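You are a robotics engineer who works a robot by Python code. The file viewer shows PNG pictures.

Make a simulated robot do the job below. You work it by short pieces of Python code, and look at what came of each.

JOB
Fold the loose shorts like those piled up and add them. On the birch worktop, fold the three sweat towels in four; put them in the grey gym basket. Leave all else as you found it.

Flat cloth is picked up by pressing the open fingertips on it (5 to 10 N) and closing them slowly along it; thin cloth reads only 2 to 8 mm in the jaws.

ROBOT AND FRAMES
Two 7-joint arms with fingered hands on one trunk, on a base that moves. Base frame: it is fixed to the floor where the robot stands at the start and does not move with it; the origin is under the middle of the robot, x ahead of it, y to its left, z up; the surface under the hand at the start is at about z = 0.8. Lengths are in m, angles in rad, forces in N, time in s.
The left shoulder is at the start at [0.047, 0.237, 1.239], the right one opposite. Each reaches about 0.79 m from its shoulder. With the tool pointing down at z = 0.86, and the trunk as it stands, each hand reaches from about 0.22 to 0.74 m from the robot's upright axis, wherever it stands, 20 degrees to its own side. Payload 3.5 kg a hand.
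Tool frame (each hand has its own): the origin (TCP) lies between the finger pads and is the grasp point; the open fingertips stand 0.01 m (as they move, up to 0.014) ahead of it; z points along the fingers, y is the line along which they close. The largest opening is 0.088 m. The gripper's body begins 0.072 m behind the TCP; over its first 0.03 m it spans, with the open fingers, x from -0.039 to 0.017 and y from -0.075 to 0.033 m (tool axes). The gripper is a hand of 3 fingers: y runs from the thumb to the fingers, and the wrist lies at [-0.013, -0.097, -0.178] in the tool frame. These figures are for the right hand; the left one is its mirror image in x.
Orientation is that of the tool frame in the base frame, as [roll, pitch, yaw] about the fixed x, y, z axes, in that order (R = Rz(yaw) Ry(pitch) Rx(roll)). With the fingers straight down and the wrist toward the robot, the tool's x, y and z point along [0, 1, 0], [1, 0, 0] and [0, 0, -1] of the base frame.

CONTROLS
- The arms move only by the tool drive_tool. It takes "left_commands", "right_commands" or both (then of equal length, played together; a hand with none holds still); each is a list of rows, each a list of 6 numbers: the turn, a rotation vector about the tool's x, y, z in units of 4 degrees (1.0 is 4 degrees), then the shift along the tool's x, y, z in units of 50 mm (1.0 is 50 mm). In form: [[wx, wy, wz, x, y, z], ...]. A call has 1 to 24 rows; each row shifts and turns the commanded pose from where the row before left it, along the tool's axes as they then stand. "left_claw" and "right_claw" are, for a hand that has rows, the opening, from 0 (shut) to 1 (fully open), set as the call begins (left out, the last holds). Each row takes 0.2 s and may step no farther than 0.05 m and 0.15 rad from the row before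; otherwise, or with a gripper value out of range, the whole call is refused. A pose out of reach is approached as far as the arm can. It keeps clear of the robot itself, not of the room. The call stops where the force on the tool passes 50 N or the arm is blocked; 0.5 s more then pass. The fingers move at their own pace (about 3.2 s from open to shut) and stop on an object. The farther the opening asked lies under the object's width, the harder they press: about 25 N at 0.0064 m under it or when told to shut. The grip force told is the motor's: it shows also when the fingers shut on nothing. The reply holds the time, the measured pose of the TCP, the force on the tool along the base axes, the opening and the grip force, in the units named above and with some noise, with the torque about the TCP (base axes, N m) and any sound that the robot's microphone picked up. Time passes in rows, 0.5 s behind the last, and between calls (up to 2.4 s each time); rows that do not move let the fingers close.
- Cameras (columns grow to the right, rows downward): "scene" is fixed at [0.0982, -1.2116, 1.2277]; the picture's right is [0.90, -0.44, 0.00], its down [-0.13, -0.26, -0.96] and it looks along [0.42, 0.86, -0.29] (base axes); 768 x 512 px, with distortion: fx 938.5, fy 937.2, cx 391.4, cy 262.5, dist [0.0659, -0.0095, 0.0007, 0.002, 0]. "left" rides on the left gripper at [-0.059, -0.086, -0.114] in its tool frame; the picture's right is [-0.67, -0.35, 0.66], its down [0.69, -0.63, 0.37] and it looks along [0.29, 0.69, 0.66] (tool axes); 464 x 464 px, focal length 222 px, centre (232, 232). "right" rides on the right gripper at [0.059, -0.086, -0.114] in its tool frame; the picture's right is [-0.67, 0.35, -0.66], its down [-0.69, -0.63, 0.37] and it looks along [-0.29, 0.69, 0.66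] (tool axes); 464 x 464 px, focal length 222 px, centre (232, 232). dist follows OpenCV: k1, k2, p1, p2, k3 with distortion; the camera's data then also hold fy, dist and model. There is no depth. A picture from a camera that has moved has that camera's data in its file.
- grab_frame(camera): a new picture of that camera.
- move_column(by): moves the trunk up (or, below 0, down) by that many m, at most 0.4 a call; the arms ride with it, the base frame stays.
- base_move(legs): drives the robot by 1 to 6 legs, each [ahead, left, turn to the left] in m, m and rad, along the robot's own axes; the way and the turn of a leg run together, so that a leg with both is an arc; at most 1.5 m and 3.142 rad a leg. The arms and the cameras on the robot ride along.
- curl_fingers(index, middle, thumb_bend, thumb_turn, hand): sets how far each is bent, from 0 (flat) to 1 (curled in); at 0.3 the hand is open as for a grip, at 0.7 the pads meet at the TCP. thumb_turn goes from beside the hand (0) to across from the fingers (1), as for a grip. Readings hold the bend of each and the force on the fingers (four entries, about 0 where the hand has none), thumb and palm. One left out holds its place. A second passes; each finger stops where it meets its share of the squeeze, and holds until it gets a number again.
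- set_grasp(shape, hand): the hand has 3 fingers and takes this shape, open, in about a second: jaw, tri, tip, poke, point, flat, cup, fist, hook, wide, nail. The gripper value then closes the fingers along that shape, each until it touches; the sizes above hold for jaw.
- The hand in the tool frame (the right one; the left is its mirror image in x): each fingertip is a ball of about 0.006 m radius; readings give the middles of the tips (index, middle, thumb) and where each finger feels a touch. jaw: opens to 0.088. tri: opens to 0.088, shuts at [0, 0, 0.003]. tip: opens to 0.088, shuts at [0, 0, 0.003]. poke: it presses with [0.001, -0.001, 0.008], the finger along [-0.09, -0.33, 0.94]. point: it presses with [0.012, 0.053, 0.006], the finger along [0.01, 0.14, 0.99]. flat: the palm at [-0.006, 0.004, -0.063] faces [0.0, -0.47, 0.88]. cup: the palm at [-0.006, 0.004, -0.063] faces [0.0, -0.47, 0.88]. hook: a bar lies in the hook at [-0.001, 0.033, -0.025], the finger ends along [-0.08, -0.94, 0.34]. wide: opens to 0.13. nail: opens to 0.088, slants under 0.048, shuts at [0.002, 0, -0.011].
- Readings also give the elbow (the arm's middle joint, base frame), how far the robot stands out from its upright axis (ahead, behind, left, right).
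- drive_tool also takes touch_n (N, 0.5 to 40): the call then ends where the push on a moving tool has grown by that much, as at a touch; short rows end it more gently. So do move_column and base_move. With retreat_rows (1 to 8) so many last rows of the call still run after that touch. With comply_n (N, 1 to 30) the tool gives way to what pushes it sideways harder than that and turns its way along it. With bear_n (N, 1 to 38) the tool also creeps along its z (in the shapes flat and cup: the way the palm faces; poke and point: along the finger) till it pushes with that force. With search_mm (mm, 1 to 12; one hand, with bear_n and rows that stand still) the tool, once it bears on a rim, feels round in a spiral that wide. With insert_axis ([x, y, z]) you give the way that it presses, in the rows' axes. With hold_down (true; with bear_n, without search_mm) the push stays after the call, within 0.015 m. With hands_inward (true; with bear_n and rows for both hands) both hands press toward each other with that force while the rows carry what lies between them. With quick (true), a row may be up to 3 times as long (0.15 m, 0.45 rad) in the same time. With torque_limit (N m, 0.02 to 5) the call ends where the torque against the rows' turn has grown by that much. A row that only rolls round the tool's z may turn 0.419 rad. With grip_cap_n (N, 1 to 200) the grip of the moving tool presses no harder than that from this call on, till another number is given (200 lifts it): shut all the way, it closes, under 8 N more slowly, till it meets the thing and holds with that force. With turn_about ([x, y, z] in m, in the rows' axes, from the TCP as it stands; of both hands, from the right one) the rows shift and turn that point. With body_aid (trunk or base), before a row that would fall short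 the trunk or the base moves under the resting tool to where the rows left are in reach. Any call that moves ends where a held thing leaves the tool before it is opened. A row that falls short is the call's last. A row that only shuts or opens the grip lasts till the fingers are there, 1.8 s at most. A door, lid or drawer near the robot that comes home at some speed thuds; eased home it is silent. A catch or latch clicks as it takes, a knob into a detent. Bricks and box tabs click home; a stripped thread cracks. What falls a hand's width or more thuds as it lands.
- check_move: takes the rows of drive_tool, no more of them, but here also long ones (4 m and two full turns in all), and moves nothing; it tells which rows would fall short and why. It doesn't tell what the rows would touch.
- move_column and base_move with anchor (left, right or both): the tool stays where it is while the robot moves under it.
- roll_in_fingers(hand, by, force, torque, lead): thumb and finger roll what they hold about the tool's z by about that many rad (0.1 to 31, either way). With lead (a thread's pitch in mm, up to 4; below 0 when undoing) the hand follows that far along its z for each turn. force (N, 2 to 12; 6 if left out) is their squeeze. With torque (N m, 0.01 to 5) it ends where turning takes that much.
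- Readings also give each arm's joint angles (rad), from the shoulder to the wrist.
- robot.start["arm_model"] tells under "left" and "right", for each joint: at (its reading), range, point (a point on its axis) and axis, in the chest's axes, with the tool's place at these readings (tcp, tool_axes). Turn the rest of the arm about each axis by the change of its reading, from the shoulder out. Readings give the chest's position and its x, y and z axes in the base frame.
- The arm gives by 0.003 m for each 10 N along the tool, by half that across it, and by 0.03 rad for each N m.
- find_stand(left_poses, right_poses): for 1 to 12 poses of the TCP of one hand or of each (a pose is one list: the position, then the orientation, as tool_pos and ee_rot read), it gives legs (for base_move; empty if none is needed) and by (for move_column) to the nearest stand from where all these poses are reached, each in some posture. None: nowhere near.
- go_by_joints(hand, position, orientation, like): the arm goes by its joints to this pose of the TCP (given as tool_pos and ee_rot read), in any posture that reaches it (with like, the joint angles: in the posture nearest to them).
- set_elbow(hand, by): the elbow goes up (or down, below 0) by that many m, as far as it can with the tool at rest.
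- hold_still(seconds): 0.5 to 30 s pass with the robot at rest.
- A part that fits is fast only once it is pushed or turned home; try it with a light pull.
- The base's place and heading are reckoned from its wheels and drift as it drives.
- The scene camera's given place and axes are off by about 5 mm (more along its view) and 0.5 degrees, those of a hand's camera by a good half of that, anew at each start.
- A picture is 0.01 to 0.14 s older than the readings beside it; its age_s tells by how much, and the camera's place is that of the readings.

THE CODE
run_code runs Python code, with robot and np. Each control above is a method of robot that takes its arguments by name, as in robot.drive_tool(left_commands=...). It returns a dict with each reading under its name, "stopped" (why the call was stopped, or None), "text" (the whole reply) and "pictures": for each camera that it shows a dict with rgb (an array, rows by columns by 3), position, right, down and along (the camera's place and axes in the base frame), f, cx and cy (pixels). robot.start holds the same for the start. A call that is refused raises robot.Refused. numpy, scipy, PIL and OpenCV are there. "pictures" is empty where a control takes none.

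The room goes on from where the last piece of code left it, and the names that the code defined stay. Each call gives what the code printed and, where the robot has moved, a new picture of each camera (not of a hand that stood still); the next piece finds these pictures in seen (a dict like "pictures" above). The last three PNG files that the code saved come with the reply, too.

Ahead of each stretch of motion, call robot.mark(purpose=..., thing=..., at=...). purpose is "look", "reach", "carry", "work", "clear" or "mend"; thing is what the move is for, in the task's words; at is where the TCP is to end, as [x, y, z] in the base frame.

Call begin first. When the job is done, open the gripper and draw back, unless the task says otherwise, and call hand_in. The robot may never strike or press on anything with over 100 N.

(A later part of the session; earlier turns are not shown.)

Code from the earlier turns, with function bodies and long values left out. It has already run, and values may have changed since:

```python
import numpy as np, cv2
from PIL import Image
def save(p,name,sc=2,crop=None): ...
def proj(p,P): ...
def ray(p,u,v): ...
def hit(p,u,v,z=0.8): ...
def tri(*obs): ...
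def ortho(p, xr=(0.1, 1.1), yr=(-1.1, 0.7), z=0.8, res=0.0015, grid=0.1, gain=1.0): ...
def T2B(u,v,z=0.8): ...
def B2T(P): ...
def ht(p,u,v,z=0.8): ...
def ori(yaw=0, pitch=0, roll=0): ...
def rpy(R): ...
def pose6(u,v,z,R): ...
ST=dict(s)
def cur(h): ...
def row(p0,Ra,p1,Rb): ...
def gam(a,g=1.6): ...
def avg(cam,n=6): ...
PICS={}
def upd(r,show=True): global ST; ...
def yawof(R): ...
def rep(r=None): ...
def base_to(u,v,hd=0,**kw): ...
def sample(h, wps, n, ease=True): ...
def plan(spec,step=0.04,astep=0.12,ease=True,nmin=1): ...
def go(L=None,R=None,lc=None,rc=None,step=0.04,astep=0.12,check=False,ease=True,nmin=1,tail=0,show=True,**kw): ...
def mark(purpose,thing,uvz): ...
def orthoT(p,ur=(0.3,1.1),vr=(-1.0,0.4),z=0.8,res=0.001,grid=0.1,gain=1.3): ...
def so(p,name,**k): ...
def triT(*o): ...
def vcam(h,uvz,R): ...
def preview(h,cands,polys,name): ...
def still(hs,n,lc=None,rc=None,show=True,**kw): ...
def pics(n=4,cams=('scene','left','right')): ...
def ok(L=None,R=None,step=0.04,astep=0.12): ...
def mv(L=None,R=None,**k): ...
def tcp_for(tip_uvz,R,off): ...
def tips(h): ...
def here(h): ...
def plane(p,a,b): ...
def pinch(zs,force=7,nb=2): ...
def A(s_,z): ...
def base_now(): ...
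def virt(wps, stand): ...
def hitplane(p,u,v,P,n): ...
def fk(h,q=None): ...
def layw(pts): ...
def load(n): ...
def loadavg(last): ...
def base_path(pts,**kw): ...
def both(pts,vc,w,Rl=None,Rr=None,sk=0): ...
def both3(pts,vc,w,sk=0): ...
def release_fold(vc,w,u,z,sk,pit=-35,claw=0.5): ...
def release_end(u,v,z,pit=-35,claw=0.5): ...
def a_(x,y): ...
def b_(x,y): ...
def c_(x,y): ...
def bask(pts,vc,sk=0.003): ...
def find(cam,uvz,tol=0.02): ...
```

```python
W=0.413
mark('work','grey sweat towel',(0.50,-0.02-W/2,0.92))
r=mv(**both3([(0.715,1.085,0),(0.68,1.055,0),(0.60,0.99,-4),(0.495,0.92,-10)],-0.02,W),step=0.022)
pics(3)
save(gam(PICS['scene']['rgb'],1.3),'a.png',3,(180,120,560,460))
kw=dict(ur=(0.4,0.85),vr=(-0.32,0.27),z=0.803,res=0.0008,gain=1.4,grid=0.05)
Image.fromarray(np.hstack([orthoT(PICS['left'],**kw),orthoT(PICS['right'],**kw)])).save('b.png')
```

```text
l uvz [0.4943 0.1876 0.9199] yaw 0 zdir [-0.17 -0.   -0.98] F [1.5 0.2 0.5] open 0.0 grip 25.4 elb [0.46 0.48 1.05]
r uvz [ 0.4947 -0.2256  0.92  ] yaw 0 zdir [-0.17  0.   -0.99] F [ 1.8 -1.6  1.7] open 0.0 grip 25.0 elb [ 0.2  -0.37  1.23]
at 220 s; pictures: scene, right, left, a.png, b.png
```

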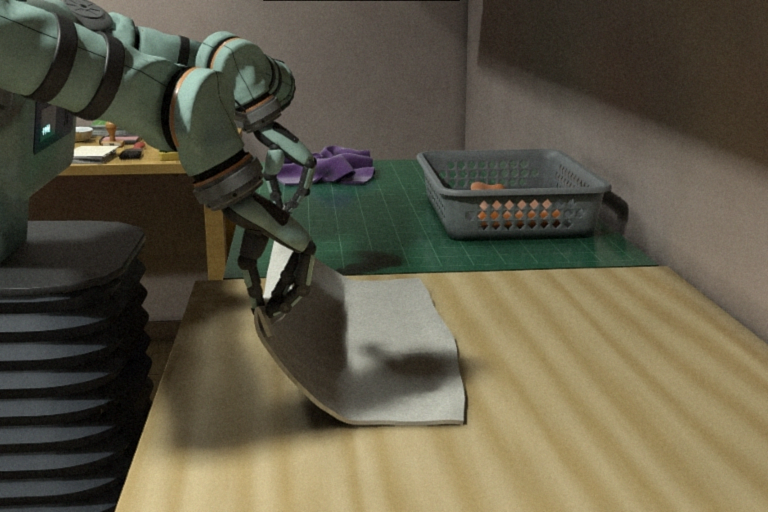

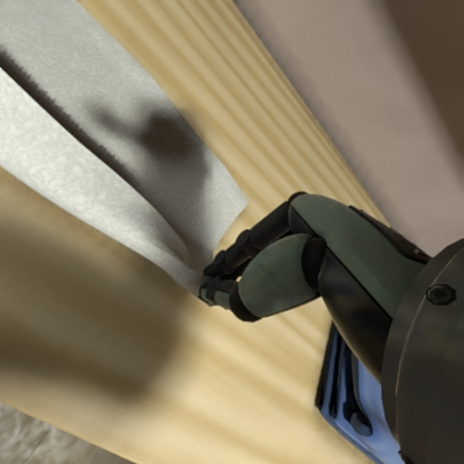

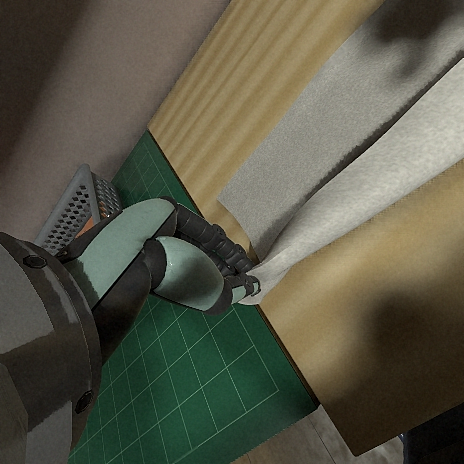

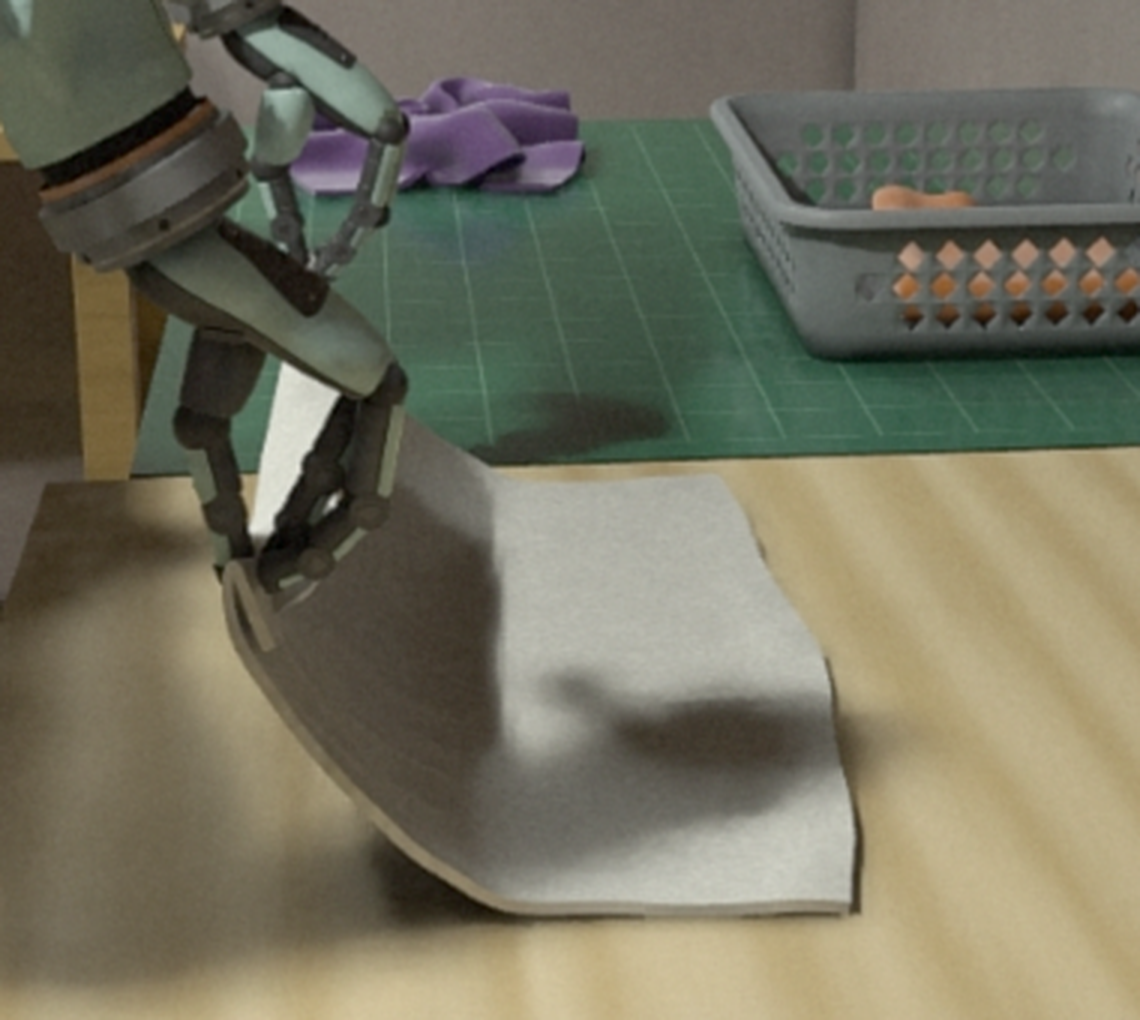

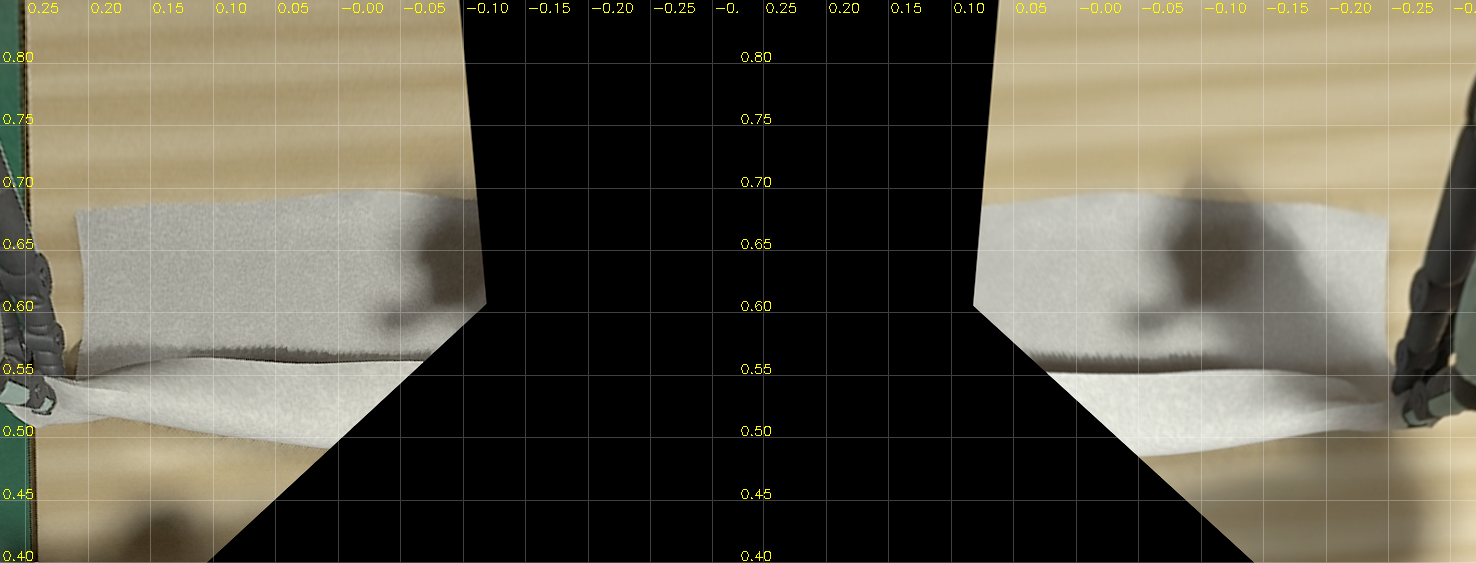

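```python
mark('work','grey sweat towel',(0.644,-0.02-W/2,0.84))
r=mv(**both3([(0.54,0.915,0),(0.60,0.89,14),(0.645,0.845,27)],-0.02,W,sk=0.002),step=0.02)
pics(3)
save(gam(PICS['scene']['rgb'],1.3),'a.png',4,(270,200,550,460))
kw=dict(ur=(0.45,0.85),vr=(-0.32,0.28),z=0.806,res=0.0008,gain=1.4,grid=0.05)
Image.fromarray(np.hstack([orthoT(PICS['left'],**kw),orthoT(PICS['right'],**kw)])).save('b.png')
```

```text
l uvz [0.6485 0.1854 0.8449] yaw -0 zdir [ 0.45 -0.   -0.89] F [0.1 2.6 1.2] open 0.0 grip 25.4 elb [0.43 0.48 0.99]
r uvz [ 0.6439 -0.2275  0.8455] yaw -0 zdir [ 0.45 -0.   -0.89] F [0.4 0.3 0.3] open 0.0 grip 24.8 elb [ 0.29 -0.36  1.15]
at 223 s; pictures: scene, right, left, a.png, b.png
```

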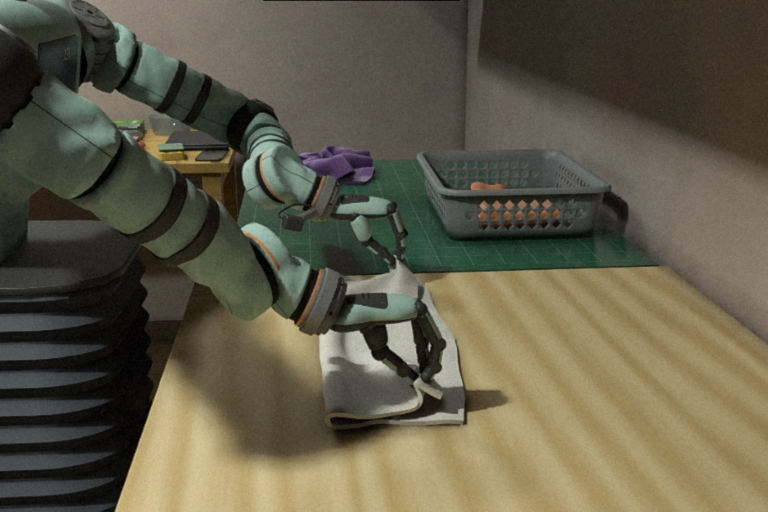

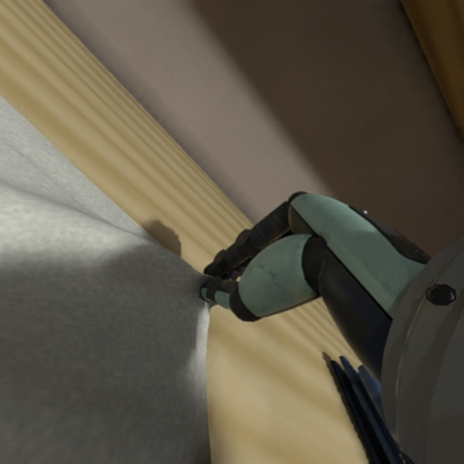

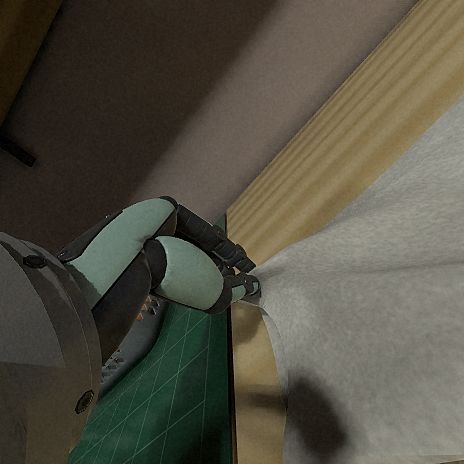

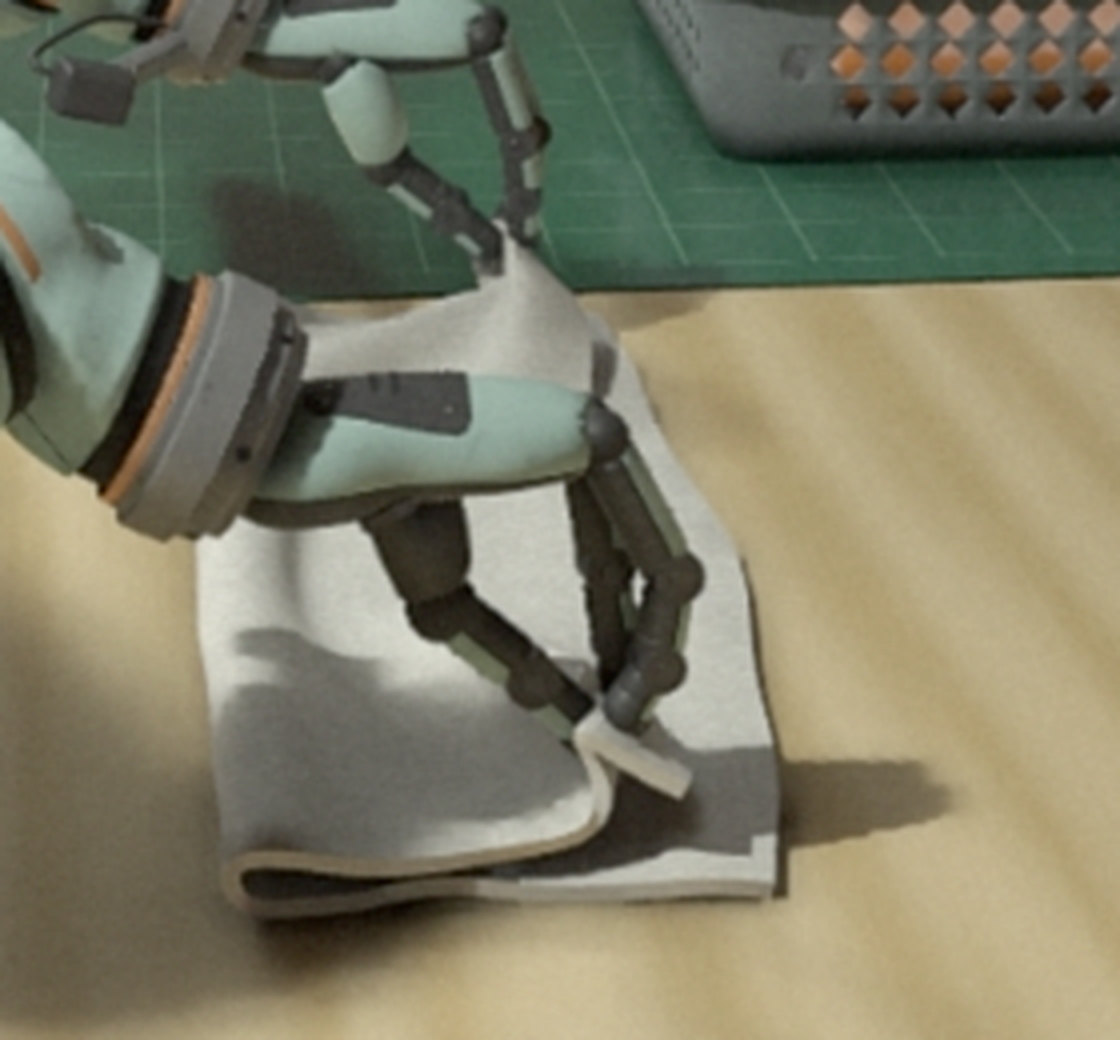

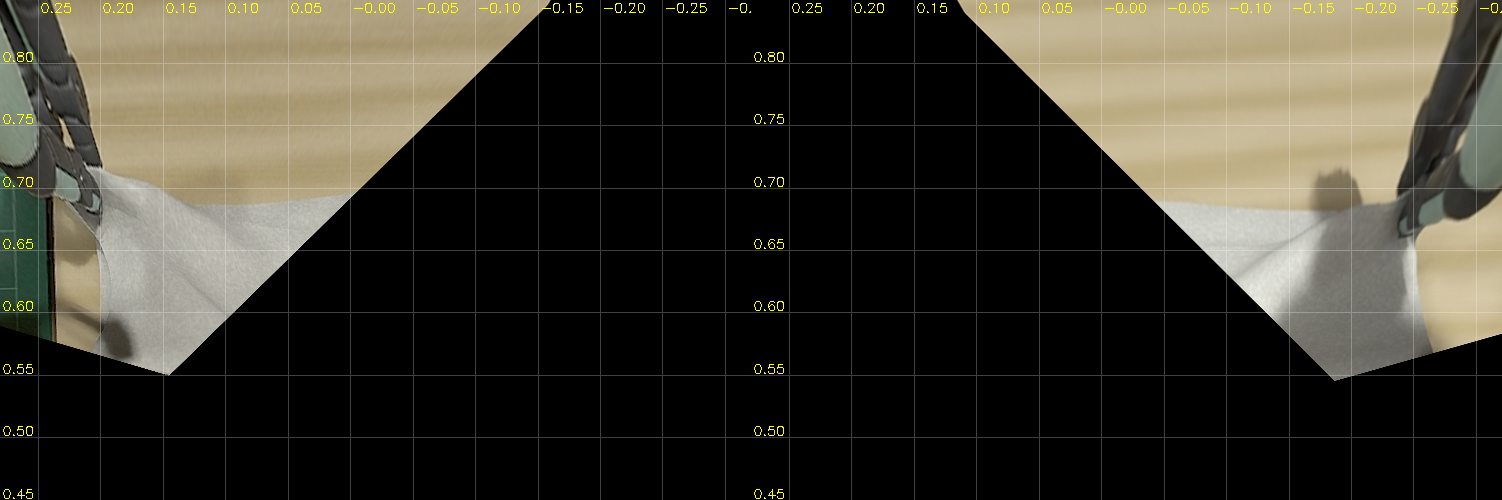

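```python
r=mv(**both3([(0.654,0.827,27)],-0.02,W,sk=0.0),step=0.01,show=False)
mark('clear','grey sweat towel',(0.66,-0.22,0.93))
r=mv(**both3([(0.655,0.829,27),(0.657,0.838,24),(0.66,0.87,15),(0.66,0.94,0)],-0.02,W),step=0.008,astep=0.05,lc=0.5,rc=0.5)
pics(3)
save(gam(PICS['scene']['rgb'],1.3),'a.png',4,(270,200,550,460))
Image.fromarray(np.hstack([orthoT(PICS['left'],**kw),orthoT(PICS['right'],**kw)])).save('b.png')
```

```text
l uvz [0.66   0.1881 0.9386] yaw 0 zdir [ 0. -0. -1.] F [-0.2  1.1  0.9] open 0.0442 grip 0.1 elb [0.46 0.47 1.07]
r uvz [ 0.6601 -0.2269  0.9403] yaw 0 zdir [ 0.01 -0.   -1.  ] F [-0.2 -1.9  1.2] open 0.0434 grip 0.1 elb [ 0.32 -0.33  1.25]
at 228 s; pictures: scene, right, left, a.png, b.png
```

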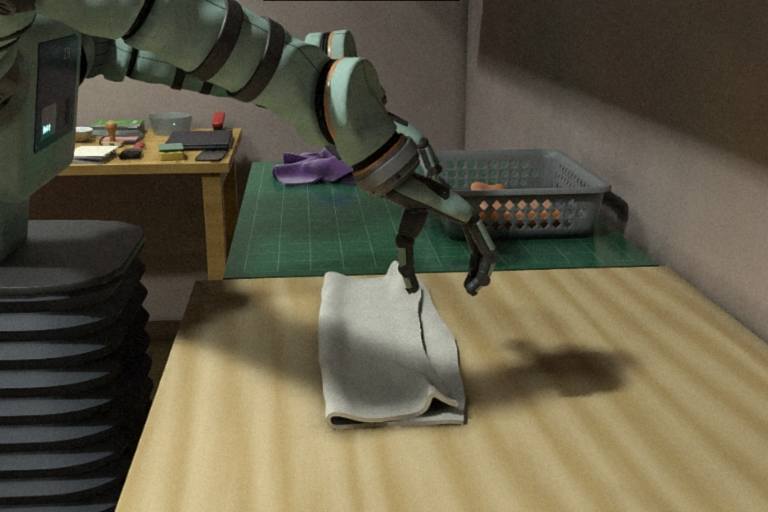

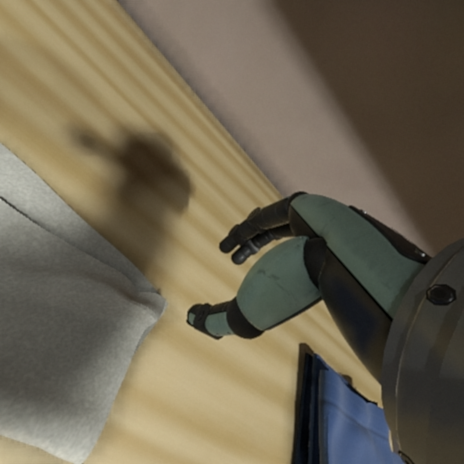

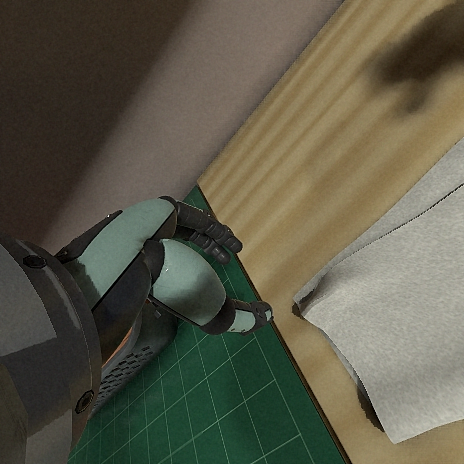

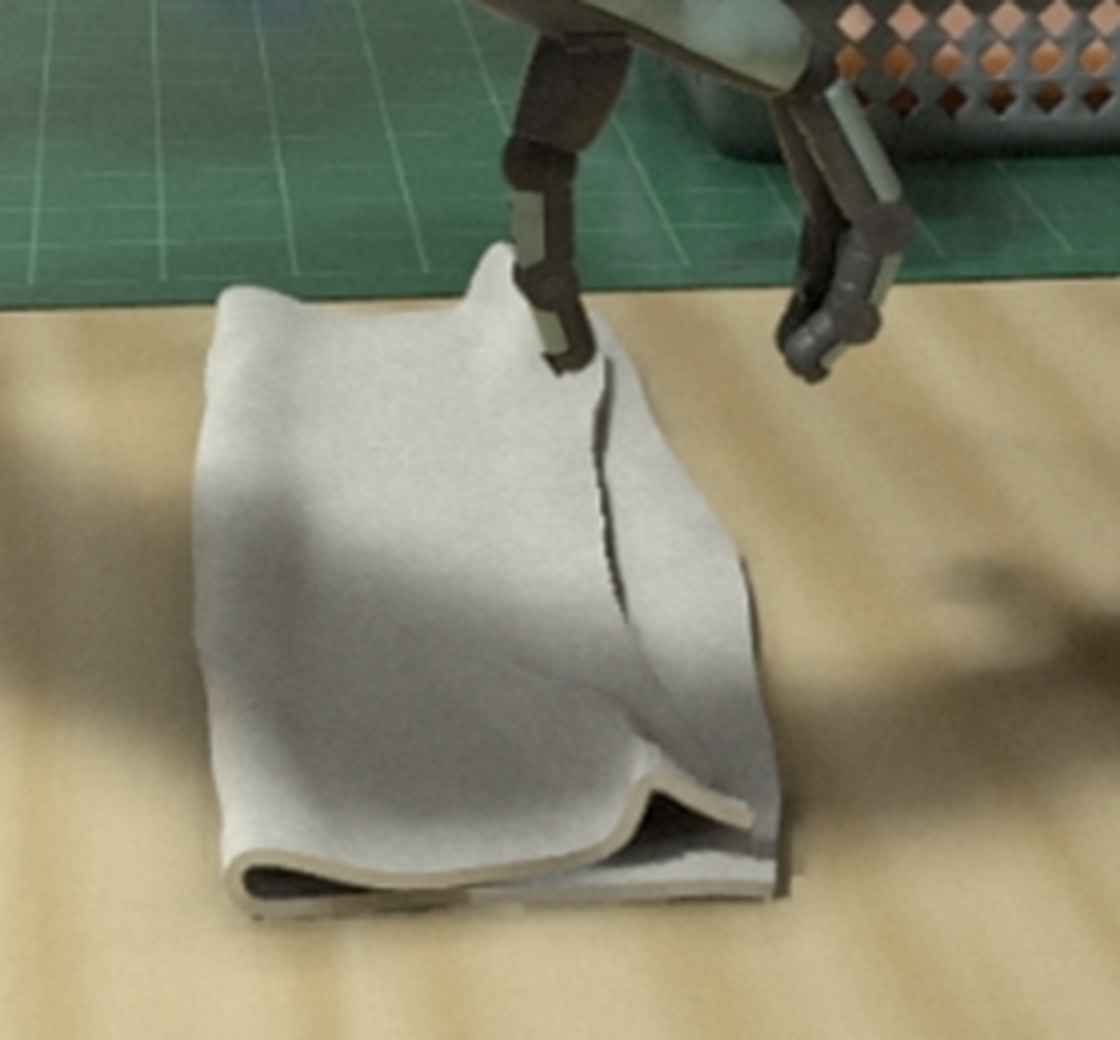

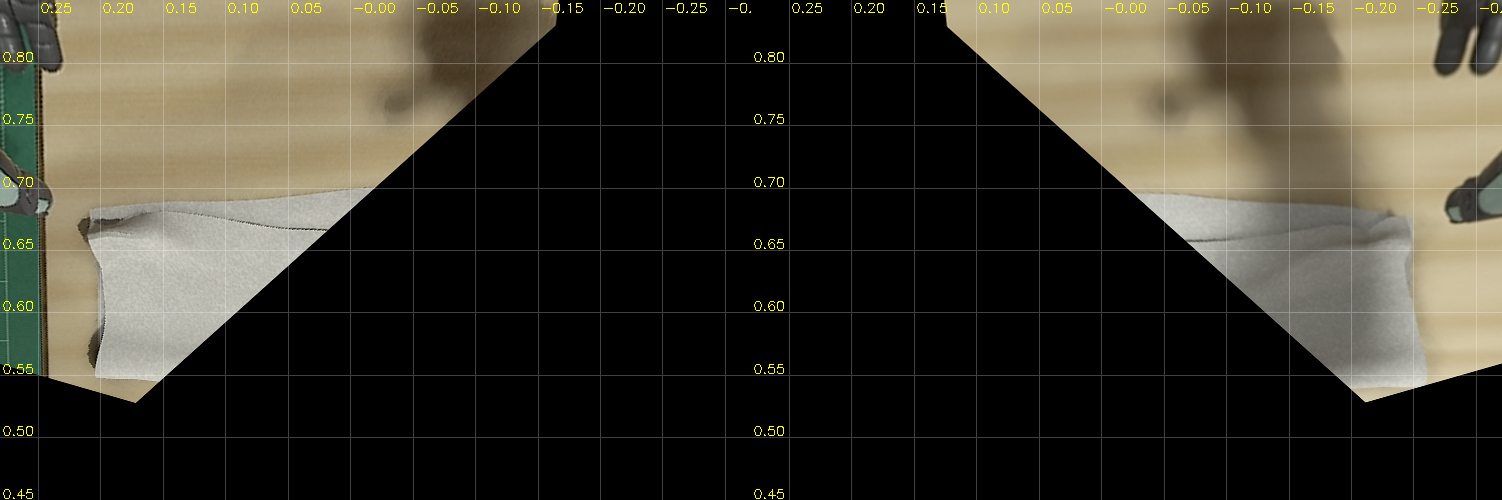

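```python
Sx=PICS['scene']
print(hitplane(Sx,433,396,(0,-0.25,0),np.array([0,1.,0])),hitplane(Sx,395,262,(0,0.2,0),np.array([0,1.,0])),ht(PICS['right'],163,304,0.828),ht(PICS['left'],299,316,0.828))
mark('mend','grey sweat towel',(0.657,-0.228,0.815))
r=mv(L=[((0.661,0.187,0.86),ori(0))],R=[((0.657,-0.228,0.86),ori(0))],lc=0.08,rc=0.08,step=0.014,show=False)
r=mv(L=[((0.661,0.187,0.8135),ori(0))],R=[((0.657,-0.228,0.8135),ori(0))],step=0.012)
r=mv(L=[((0.661,0.195,here('left')[2]),ori(0))],R=[((0.657,-0.236,here('right')[2]),ori(0))],step=0.002,bear_n=7)
pics(3)
save(gam(PICS['scene']['rgb'],1.3),'a.png',4,(270,200,550,460))
Image.fromarray(np.hstack([orthoT(PICS['left'],**kw),orthoT(PICS['right'],**kw)])).save('b.png')
```

```text
[ 0.637 -0.25   0.828] [0.647 0.2   0.834] [ 0.663 -0.237  0.828] [0.654 0.206 0.828]
l uvz [0.661  0.1864 0.816 ] yaw -0 zdir [ 0. -0. -1.] F [-1.   1.2  9.7] open 0.0077 grip 0.2 elb [0.44 0.46 1.  ]
r uvz [ 0.6564 -0.2275  0.8155] yaw 0 zdir [ 0.01 -0.   -1.  ] F [ 2.  -2.   7.8] open 0.0084 grip 0.1 elb [ 0.36 -0.32  1.18]
l uvz [0.6609 0.1945 0.816 ] yaw 0 zdir [ 0. -0. -1.] F [-1.  -2.3  5.8] open 0.007 grip 0.0 elb [0.44 0.47 1.  ]
r uvz [ 0.6572 -0.2344  0.8161] yaw -0 zdir [ 0.    0.01 -1.  ] F [1.4 2.4 6.3] open 0.005 grip 0.1 elb [ 0.35 -0.32  1.19]
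at 233 s; pictures: scene, right, left, a.png, b.png
```

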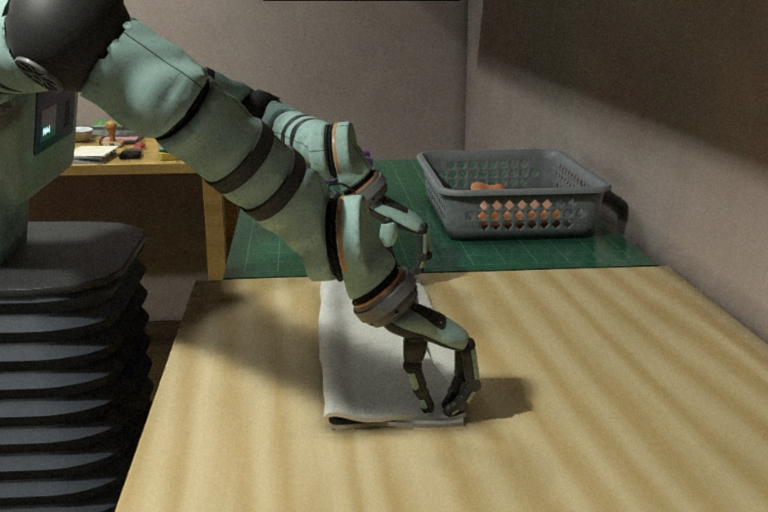

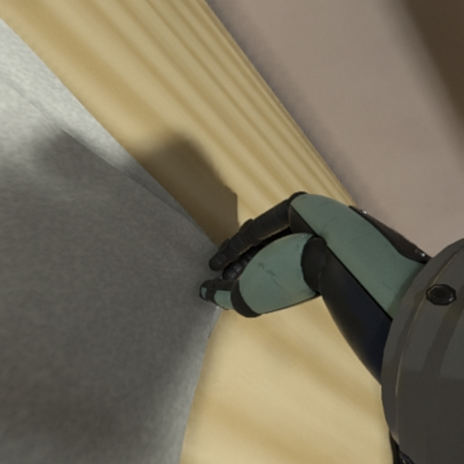

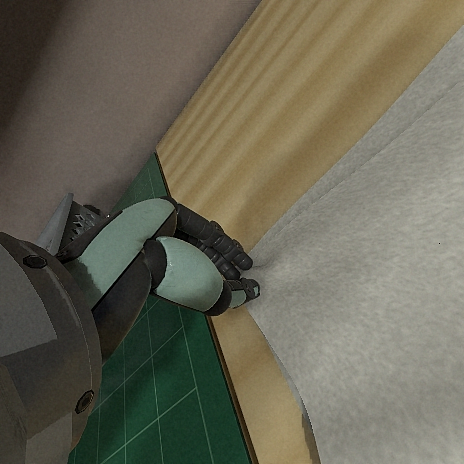

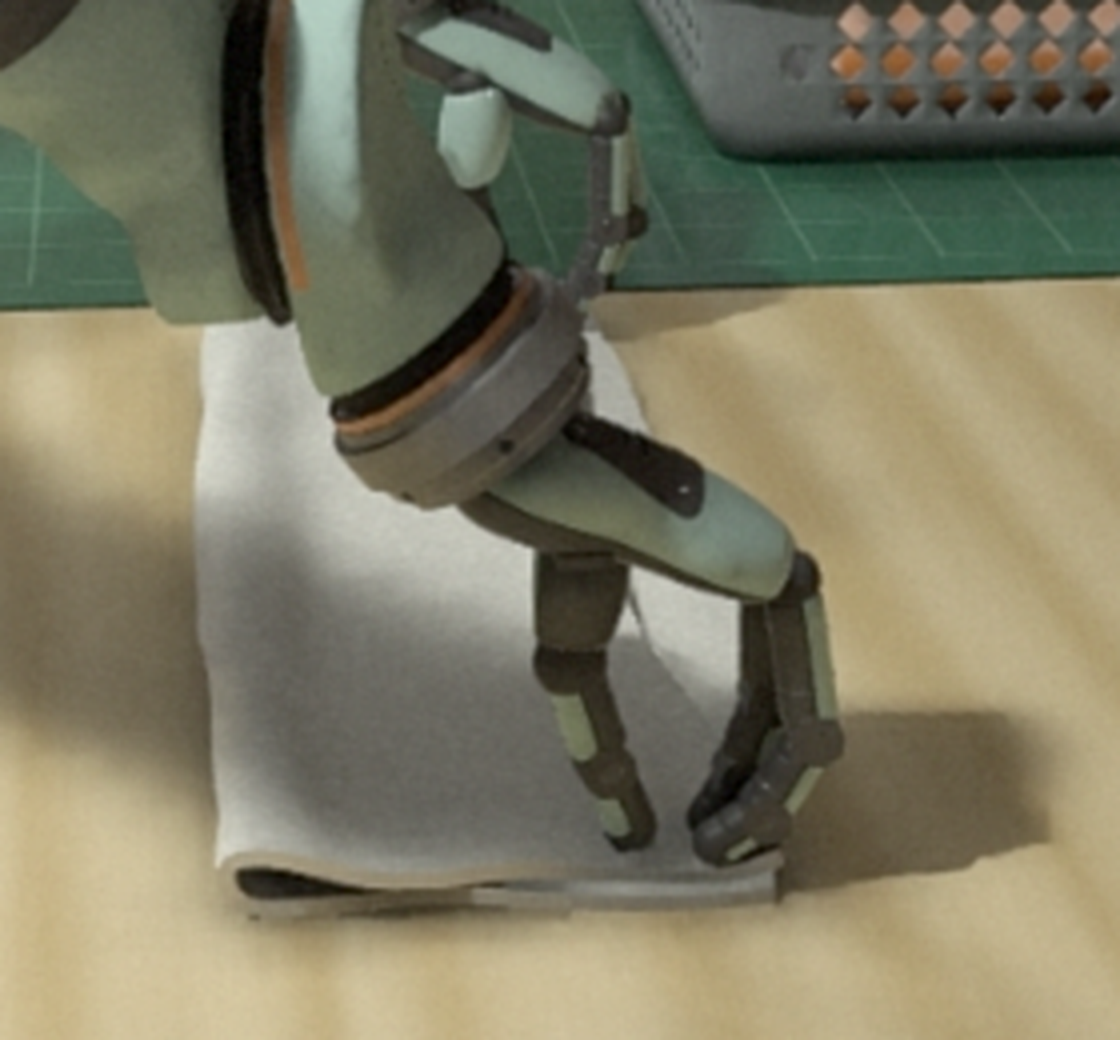

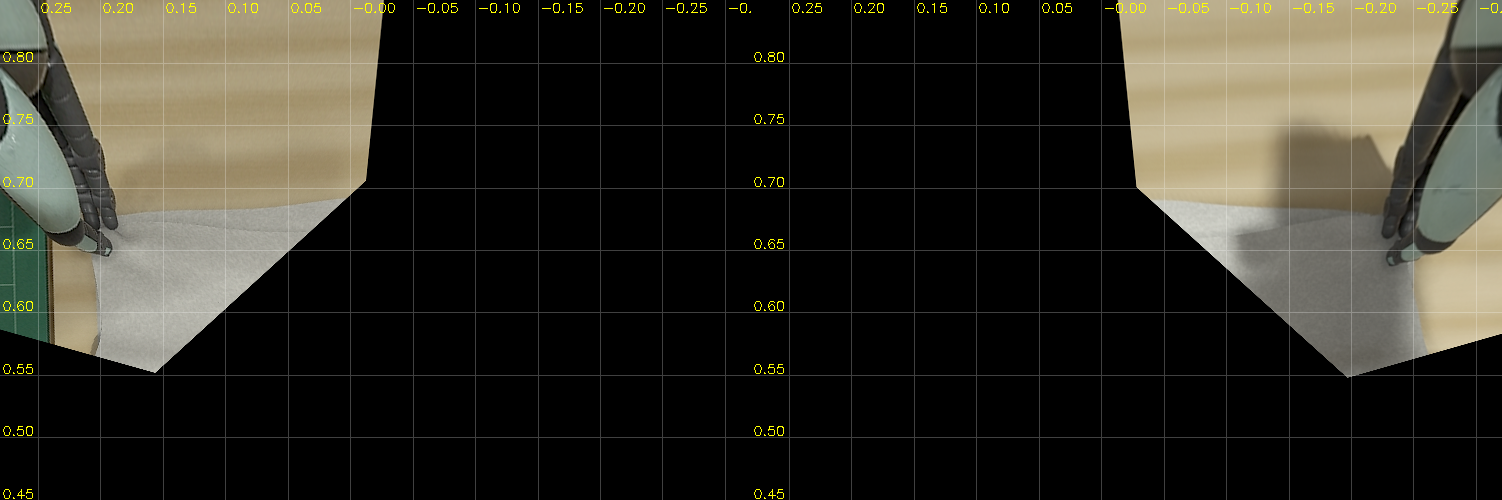

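```python
import inspect
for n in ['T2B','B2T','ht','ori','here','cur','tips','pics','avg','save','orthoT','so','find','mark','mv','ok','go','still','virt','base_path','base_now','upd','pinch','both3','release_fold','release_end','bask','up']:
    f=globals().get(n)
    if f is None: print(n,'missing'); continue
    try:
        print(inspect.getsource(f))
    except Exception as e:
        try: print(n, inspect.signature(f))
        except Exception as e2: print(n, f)
print(here('left'),here('right'))
```

```text
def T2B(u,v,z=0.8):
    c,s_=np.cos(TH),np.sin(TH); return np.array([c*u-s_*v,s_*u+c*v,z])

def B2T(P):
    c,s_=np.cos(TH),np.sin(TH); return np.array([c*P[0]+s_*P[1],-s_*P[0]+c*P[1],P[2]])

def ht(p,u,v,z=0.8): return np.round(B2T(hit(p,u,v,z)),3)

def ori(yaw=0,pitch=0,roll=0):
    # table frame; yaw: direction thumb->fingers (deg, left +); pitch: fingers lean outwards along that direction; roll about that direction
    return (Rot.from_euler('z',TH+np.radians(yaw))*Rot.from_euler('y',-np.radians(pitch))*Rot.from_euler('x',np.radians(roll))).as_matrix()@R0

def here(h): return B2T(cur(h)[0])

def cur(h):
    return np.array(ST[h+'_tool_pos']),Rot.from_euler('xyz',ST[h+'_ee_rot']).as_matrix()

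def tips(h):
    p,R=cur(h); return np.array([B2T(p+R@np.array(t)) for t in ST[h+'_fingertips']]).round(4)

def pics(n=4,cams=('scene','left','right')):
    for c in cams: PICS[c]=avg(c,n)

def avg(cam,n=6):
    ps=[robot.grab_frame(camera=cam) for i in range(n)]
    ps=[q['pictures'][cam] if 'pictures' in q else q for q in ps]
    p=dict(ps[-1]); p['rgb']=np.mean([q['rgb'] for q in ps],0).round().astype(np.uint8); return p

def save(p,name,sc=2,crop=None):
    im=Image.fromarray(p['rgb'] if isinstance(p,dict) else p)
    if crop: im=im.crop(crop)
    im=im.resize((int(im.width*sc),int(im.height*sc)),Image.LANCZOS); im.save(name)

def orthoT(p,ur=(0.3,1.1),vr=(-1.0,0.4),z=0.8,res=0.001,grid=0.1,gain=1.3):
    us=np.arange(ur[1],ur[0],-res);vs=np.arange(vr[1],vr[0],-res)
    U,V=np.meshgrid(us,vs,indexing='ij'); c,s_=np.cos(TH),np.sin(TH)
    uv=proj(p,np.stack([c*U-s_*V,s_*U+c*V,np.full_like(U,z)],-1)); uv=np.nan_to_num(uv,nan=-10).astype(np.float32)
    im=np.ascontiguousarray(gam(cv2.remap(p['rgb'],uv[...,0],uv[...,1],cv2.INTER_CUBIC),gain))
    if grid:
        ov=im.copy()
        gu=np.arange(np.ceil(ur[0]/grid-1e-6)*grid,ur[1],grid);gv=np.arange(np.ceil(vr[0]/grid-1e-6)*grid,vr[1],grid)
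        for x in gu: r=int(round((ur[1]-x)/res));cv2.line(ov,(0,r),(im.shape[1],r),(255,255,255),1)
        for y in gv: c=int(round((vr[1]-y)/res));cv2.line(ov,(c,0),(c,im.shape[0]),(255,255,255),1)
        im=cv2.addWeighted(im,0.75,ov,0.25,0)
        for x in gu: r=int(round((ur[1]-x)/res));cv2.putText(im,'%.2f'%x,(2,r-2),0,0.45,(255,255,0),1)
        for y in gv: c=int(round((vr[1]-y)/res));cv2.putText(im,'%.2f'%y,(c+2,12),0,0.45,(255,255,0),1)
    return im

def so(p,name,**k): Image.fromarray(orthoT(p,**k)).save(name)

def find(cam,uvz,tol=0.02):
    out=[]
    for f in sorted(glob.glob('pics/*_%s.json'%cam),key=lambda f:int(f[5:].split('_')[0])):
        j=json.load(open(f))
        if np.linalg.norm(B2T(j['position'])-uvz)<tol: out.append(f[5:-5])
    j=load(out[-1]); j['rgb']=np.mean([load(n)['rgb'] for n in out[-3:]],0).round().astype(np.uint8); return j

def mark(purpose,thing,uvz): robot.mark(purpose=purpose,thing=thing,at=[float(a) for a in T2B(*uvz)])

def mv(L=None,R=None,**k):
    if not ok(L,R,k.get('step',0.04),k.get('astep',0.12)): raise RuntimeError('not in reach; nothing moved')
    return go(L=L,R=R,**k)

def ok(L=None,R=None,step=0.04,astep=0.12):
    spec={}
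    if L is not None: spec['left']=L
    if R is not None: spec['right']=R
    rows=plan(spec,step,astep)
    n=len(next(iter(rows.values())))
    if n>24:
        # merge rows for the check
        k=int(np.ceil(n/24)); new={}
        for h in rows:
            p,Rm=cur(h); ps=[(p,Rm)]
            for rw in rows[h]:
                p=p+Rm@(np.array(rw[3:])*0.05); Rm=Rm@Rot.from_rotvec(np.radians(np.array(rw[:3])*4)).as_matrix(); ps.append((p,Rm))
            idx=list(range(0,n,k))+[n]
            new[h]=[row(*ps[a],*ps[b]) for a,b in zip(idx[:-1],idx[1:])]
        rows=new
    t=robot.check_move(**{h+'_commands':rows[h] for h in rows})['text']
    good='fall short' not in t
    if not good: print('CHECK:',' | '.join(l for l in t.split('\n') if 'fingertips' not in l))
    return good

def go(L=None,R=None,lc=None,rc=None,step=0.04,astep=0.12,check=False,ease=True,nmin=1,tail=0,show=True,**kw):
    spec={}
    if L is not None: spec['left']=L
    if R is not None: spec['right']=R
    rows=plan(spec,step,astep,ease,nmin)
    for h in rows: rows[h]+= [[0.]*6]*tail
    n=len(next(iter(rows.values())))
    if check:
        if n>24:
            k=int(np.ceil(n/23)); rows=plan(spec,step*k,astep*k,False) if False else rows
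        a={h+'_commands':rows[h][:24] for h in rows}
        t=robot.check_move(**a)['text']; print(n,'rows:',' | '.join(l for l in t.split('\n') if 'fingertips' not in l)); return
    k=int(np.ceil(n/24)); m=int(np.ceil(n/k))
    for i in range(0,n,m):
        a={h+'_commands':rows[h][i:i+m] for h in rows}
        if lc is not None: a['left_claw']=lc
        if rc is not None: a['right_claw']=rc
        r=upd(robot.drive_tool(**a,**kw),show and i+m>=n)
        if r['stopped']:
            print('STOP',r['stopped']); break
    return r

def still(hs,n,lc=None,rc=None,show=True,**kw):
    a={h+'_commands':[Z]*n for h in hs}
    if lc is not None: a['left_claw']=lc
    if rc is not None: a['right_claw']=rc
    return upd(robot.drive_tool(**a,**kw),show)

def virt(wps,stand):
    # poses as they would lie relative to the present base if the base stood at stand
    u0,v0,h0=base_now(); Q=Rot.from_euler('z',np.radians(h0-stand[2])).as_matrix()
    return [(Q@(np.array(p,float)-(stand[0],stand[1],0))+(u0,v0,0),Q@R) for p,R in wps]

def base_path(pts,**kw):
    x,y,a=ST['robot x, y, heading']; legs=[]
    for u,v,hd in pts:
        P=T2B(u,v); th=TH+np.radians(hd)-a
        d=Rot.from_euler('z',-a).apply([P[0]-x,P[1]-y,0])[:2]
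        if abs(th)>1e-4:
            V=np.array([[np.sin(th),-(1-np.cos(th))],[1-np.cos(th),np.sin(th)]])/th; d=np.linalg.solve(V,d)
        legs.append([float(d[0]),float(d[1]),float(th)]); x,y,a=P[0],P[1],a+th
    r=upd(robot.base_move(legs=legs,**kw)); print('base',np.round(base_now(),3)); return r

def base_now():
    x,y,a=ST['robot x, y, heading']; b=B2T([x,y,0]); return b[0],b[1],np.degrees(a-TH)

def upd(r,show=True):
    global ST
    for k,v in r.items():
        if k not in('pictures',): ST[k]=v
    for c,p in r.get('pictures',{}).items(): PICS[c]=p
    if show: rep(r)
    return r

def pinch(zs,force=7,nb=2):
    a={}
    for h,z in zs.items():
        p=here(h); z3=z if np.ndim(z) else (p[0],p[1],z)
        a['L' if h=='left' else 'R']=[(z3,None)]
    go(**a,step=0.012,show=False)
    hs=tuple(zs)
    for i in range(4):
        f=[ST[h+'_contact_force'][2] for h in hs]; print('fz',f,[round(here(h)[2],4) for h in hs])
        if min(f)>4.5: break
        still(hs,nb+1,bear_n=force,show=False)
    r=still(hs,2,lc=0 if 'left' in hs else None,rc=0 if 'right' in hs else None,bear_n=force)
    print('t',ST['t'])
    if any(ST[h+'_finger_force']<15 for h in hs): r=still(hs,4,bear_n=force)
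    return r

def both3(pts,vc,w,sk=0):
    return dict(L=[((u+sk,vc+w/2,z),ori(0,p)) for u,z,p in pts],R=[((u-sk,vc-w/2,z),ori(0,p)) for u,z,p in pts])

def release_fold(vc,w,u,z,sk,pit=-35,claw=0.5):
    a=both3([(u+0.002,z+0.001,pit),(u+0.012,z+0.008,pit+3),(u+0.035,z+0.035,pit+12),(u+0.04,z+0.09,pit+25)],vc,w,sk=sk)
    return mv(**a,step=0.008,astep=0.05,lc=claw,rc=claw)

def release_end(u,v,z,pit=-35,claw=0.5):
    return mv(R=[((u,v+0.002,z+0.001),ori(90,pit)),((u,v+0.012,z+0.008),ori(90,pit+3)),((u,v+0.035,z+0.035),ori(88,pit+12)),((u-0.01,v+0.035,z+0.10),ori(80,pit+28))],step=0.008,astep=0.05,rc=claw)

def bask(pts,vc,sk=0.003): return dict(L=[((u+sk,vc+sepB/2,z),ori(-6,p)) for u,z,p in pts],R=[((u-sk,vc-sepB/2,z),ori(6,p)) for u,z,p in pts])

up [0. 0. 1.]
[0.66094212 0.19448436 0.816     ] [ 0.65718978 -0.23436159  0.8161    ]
at 233 s; pictures: none, as the robot has not moved
```

```python
pics(4)
save(PICS['scene'],'a.png',1.5)
so(PICS['scene'],'b.png',ur=(0.4,0.85),vr=(-0.4,0.35),z=0.805,res=0.0008)
im=np.hstack([gam(PICS['left']['rgb'],1.3),gam(PICS['right']['rgb'],1.3)]); save(im,'c.png',1.6)
print(ST['text'])
```

```text
t: 233.5
left_tool_pos: [0.6876, -0.0433, 0.816]
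left_ee_rot: [3.138, 0.004, 1.227]
left_contact_force: [-1.0, -2.3, 5.8]
left_torque: [-0.15, 0.03, 0.0]
left_opening: 0.007
left_finger_force: 0.0
left_shape: jaw
left_bend: [0.66, 0.67, 0.66, 1.0]
left_finger forces: [0.0, 0.0, 0.0, 0.0, 0.0, 0.0]
left_fingertips: [[-0.0053, 0.0101, 0.0044], [0.0094, 0.0093, 0.003], [0.0009, -0.0094, 0.0024]]
left_joint angles: [1.176, 0.541, -1.114, 1.623, 1.005, -1.655, 1.798]
left_elbow: [0.576, 0.29, 1.004]
right_tool_pos: [0.5374, -0.445, 0.8161]
right_ee_rot: [-3.142, -0.009, 1.22]
right_contact_force: [1.4, 2.4, 6.3]
right_torque: [0.25, 0.06, -0.02]
right_opening: 0.005
right_finger_force: 0.1
right_shape: jaw
right_bend: [0.66, 0.67, 0.68, 1.0]
right_finger forces: [0.0, 0.0, 0.0, 0.0, 0.1, 0.1]
right_fingertips: [[0.0059, 0.0088, 0.0046], [-0.0086, 0.0091, 0.0034], [0.0007, -0.0103, 0.0039]]
right_joint angles: [1.639, 1.389, -2.084, 1.67, 0.984, -0.417, 1.365]
right_elbow: [0.223, -0.423, 1.186]
left joints allow a turn about the tool's z of: [2.269, -1.396]
right joints allow a turn about the tool's z of: [2.269, -0.349]
trunk travel left (down, up): [-0.209, 0.246]
robot x, y, heading: [0.1444, 0.1135, -0.348]
stands out: [0.6, 0.26, 0.38, 0.55]
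chest position: [0.1686, 0.105, 1.1291]
chest axes: [[0.9275, -0.3359, -0.1642], [0.3407, 0.9402, 0.0008], [0.1541, -0.0567, 0.9864]]
at 233 s; pictures: a.png, b.png, c.png
```

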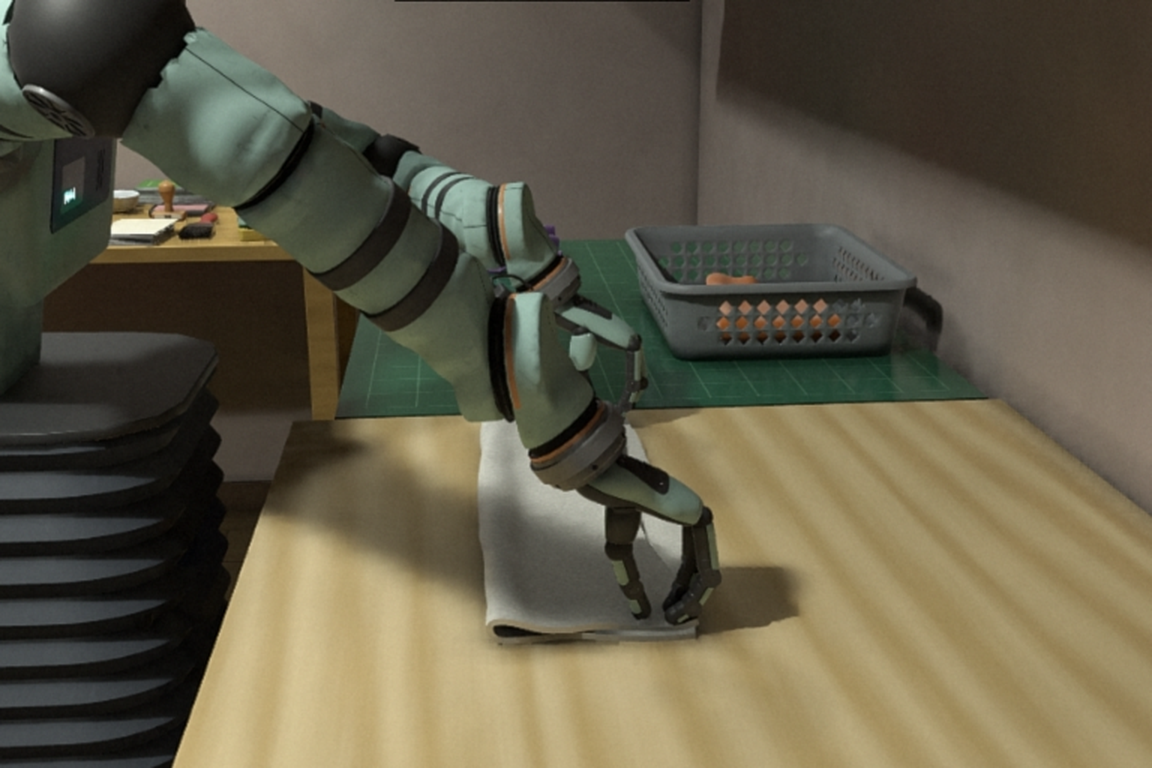

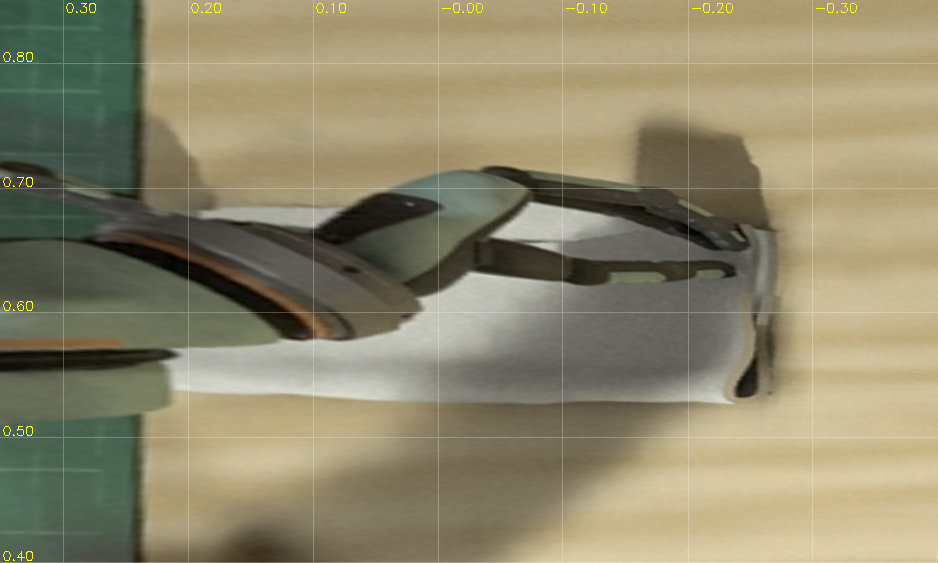

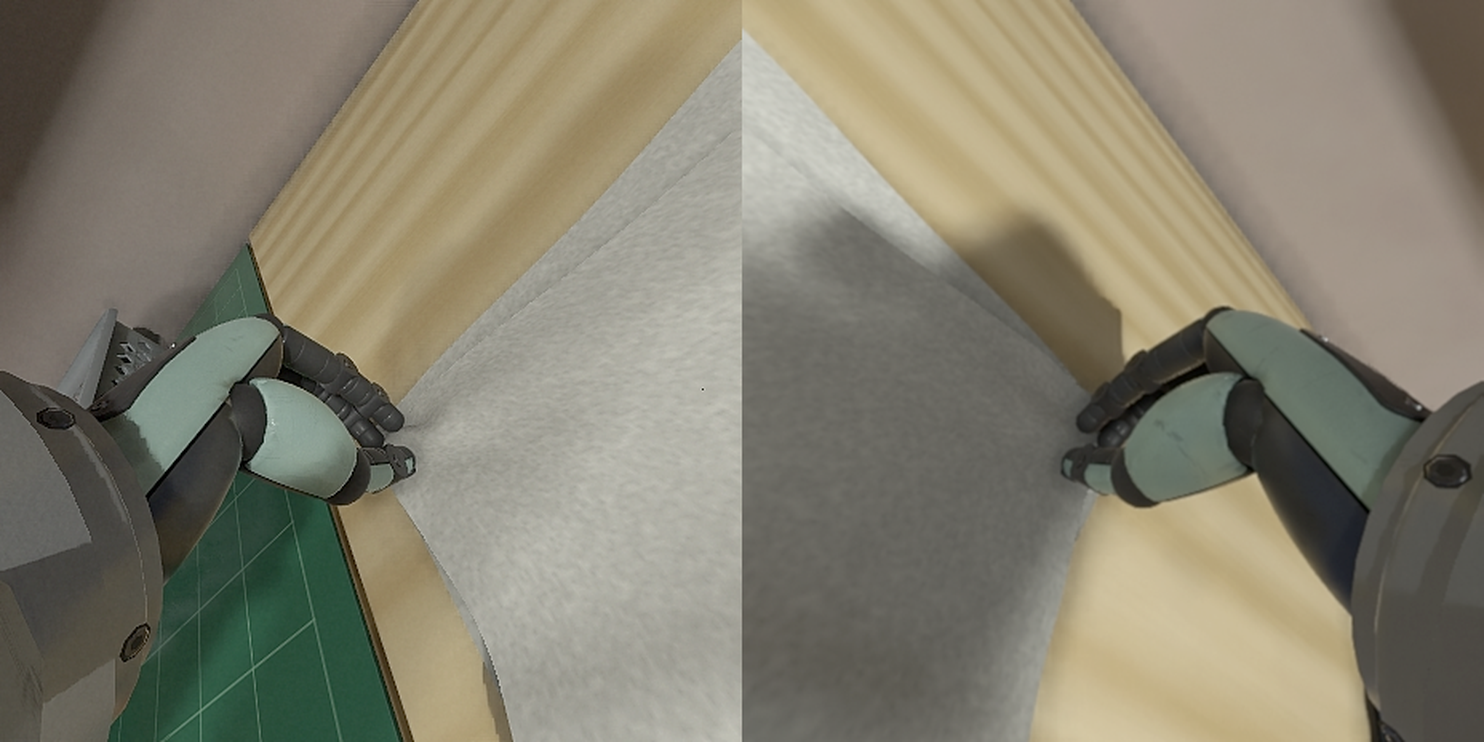

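```python
pl,pr=here('left'),here('right')
L=[((pl[0],pl[1],0.845),ori(0,0)),((0.62,0.25,0.93),ori(-8,0)),((0.55,0.33,1.0),ori(-15,0))]
R=[((pr[0],pr[1],0.845),ori(0,0)),((0.63,-0.235,0.89),ori(40,2)),((0.603,-0.228,0.875),ori(90,5))]
print(ok(L,R))
```

```text
True
at 233 s; pictures: scene
```

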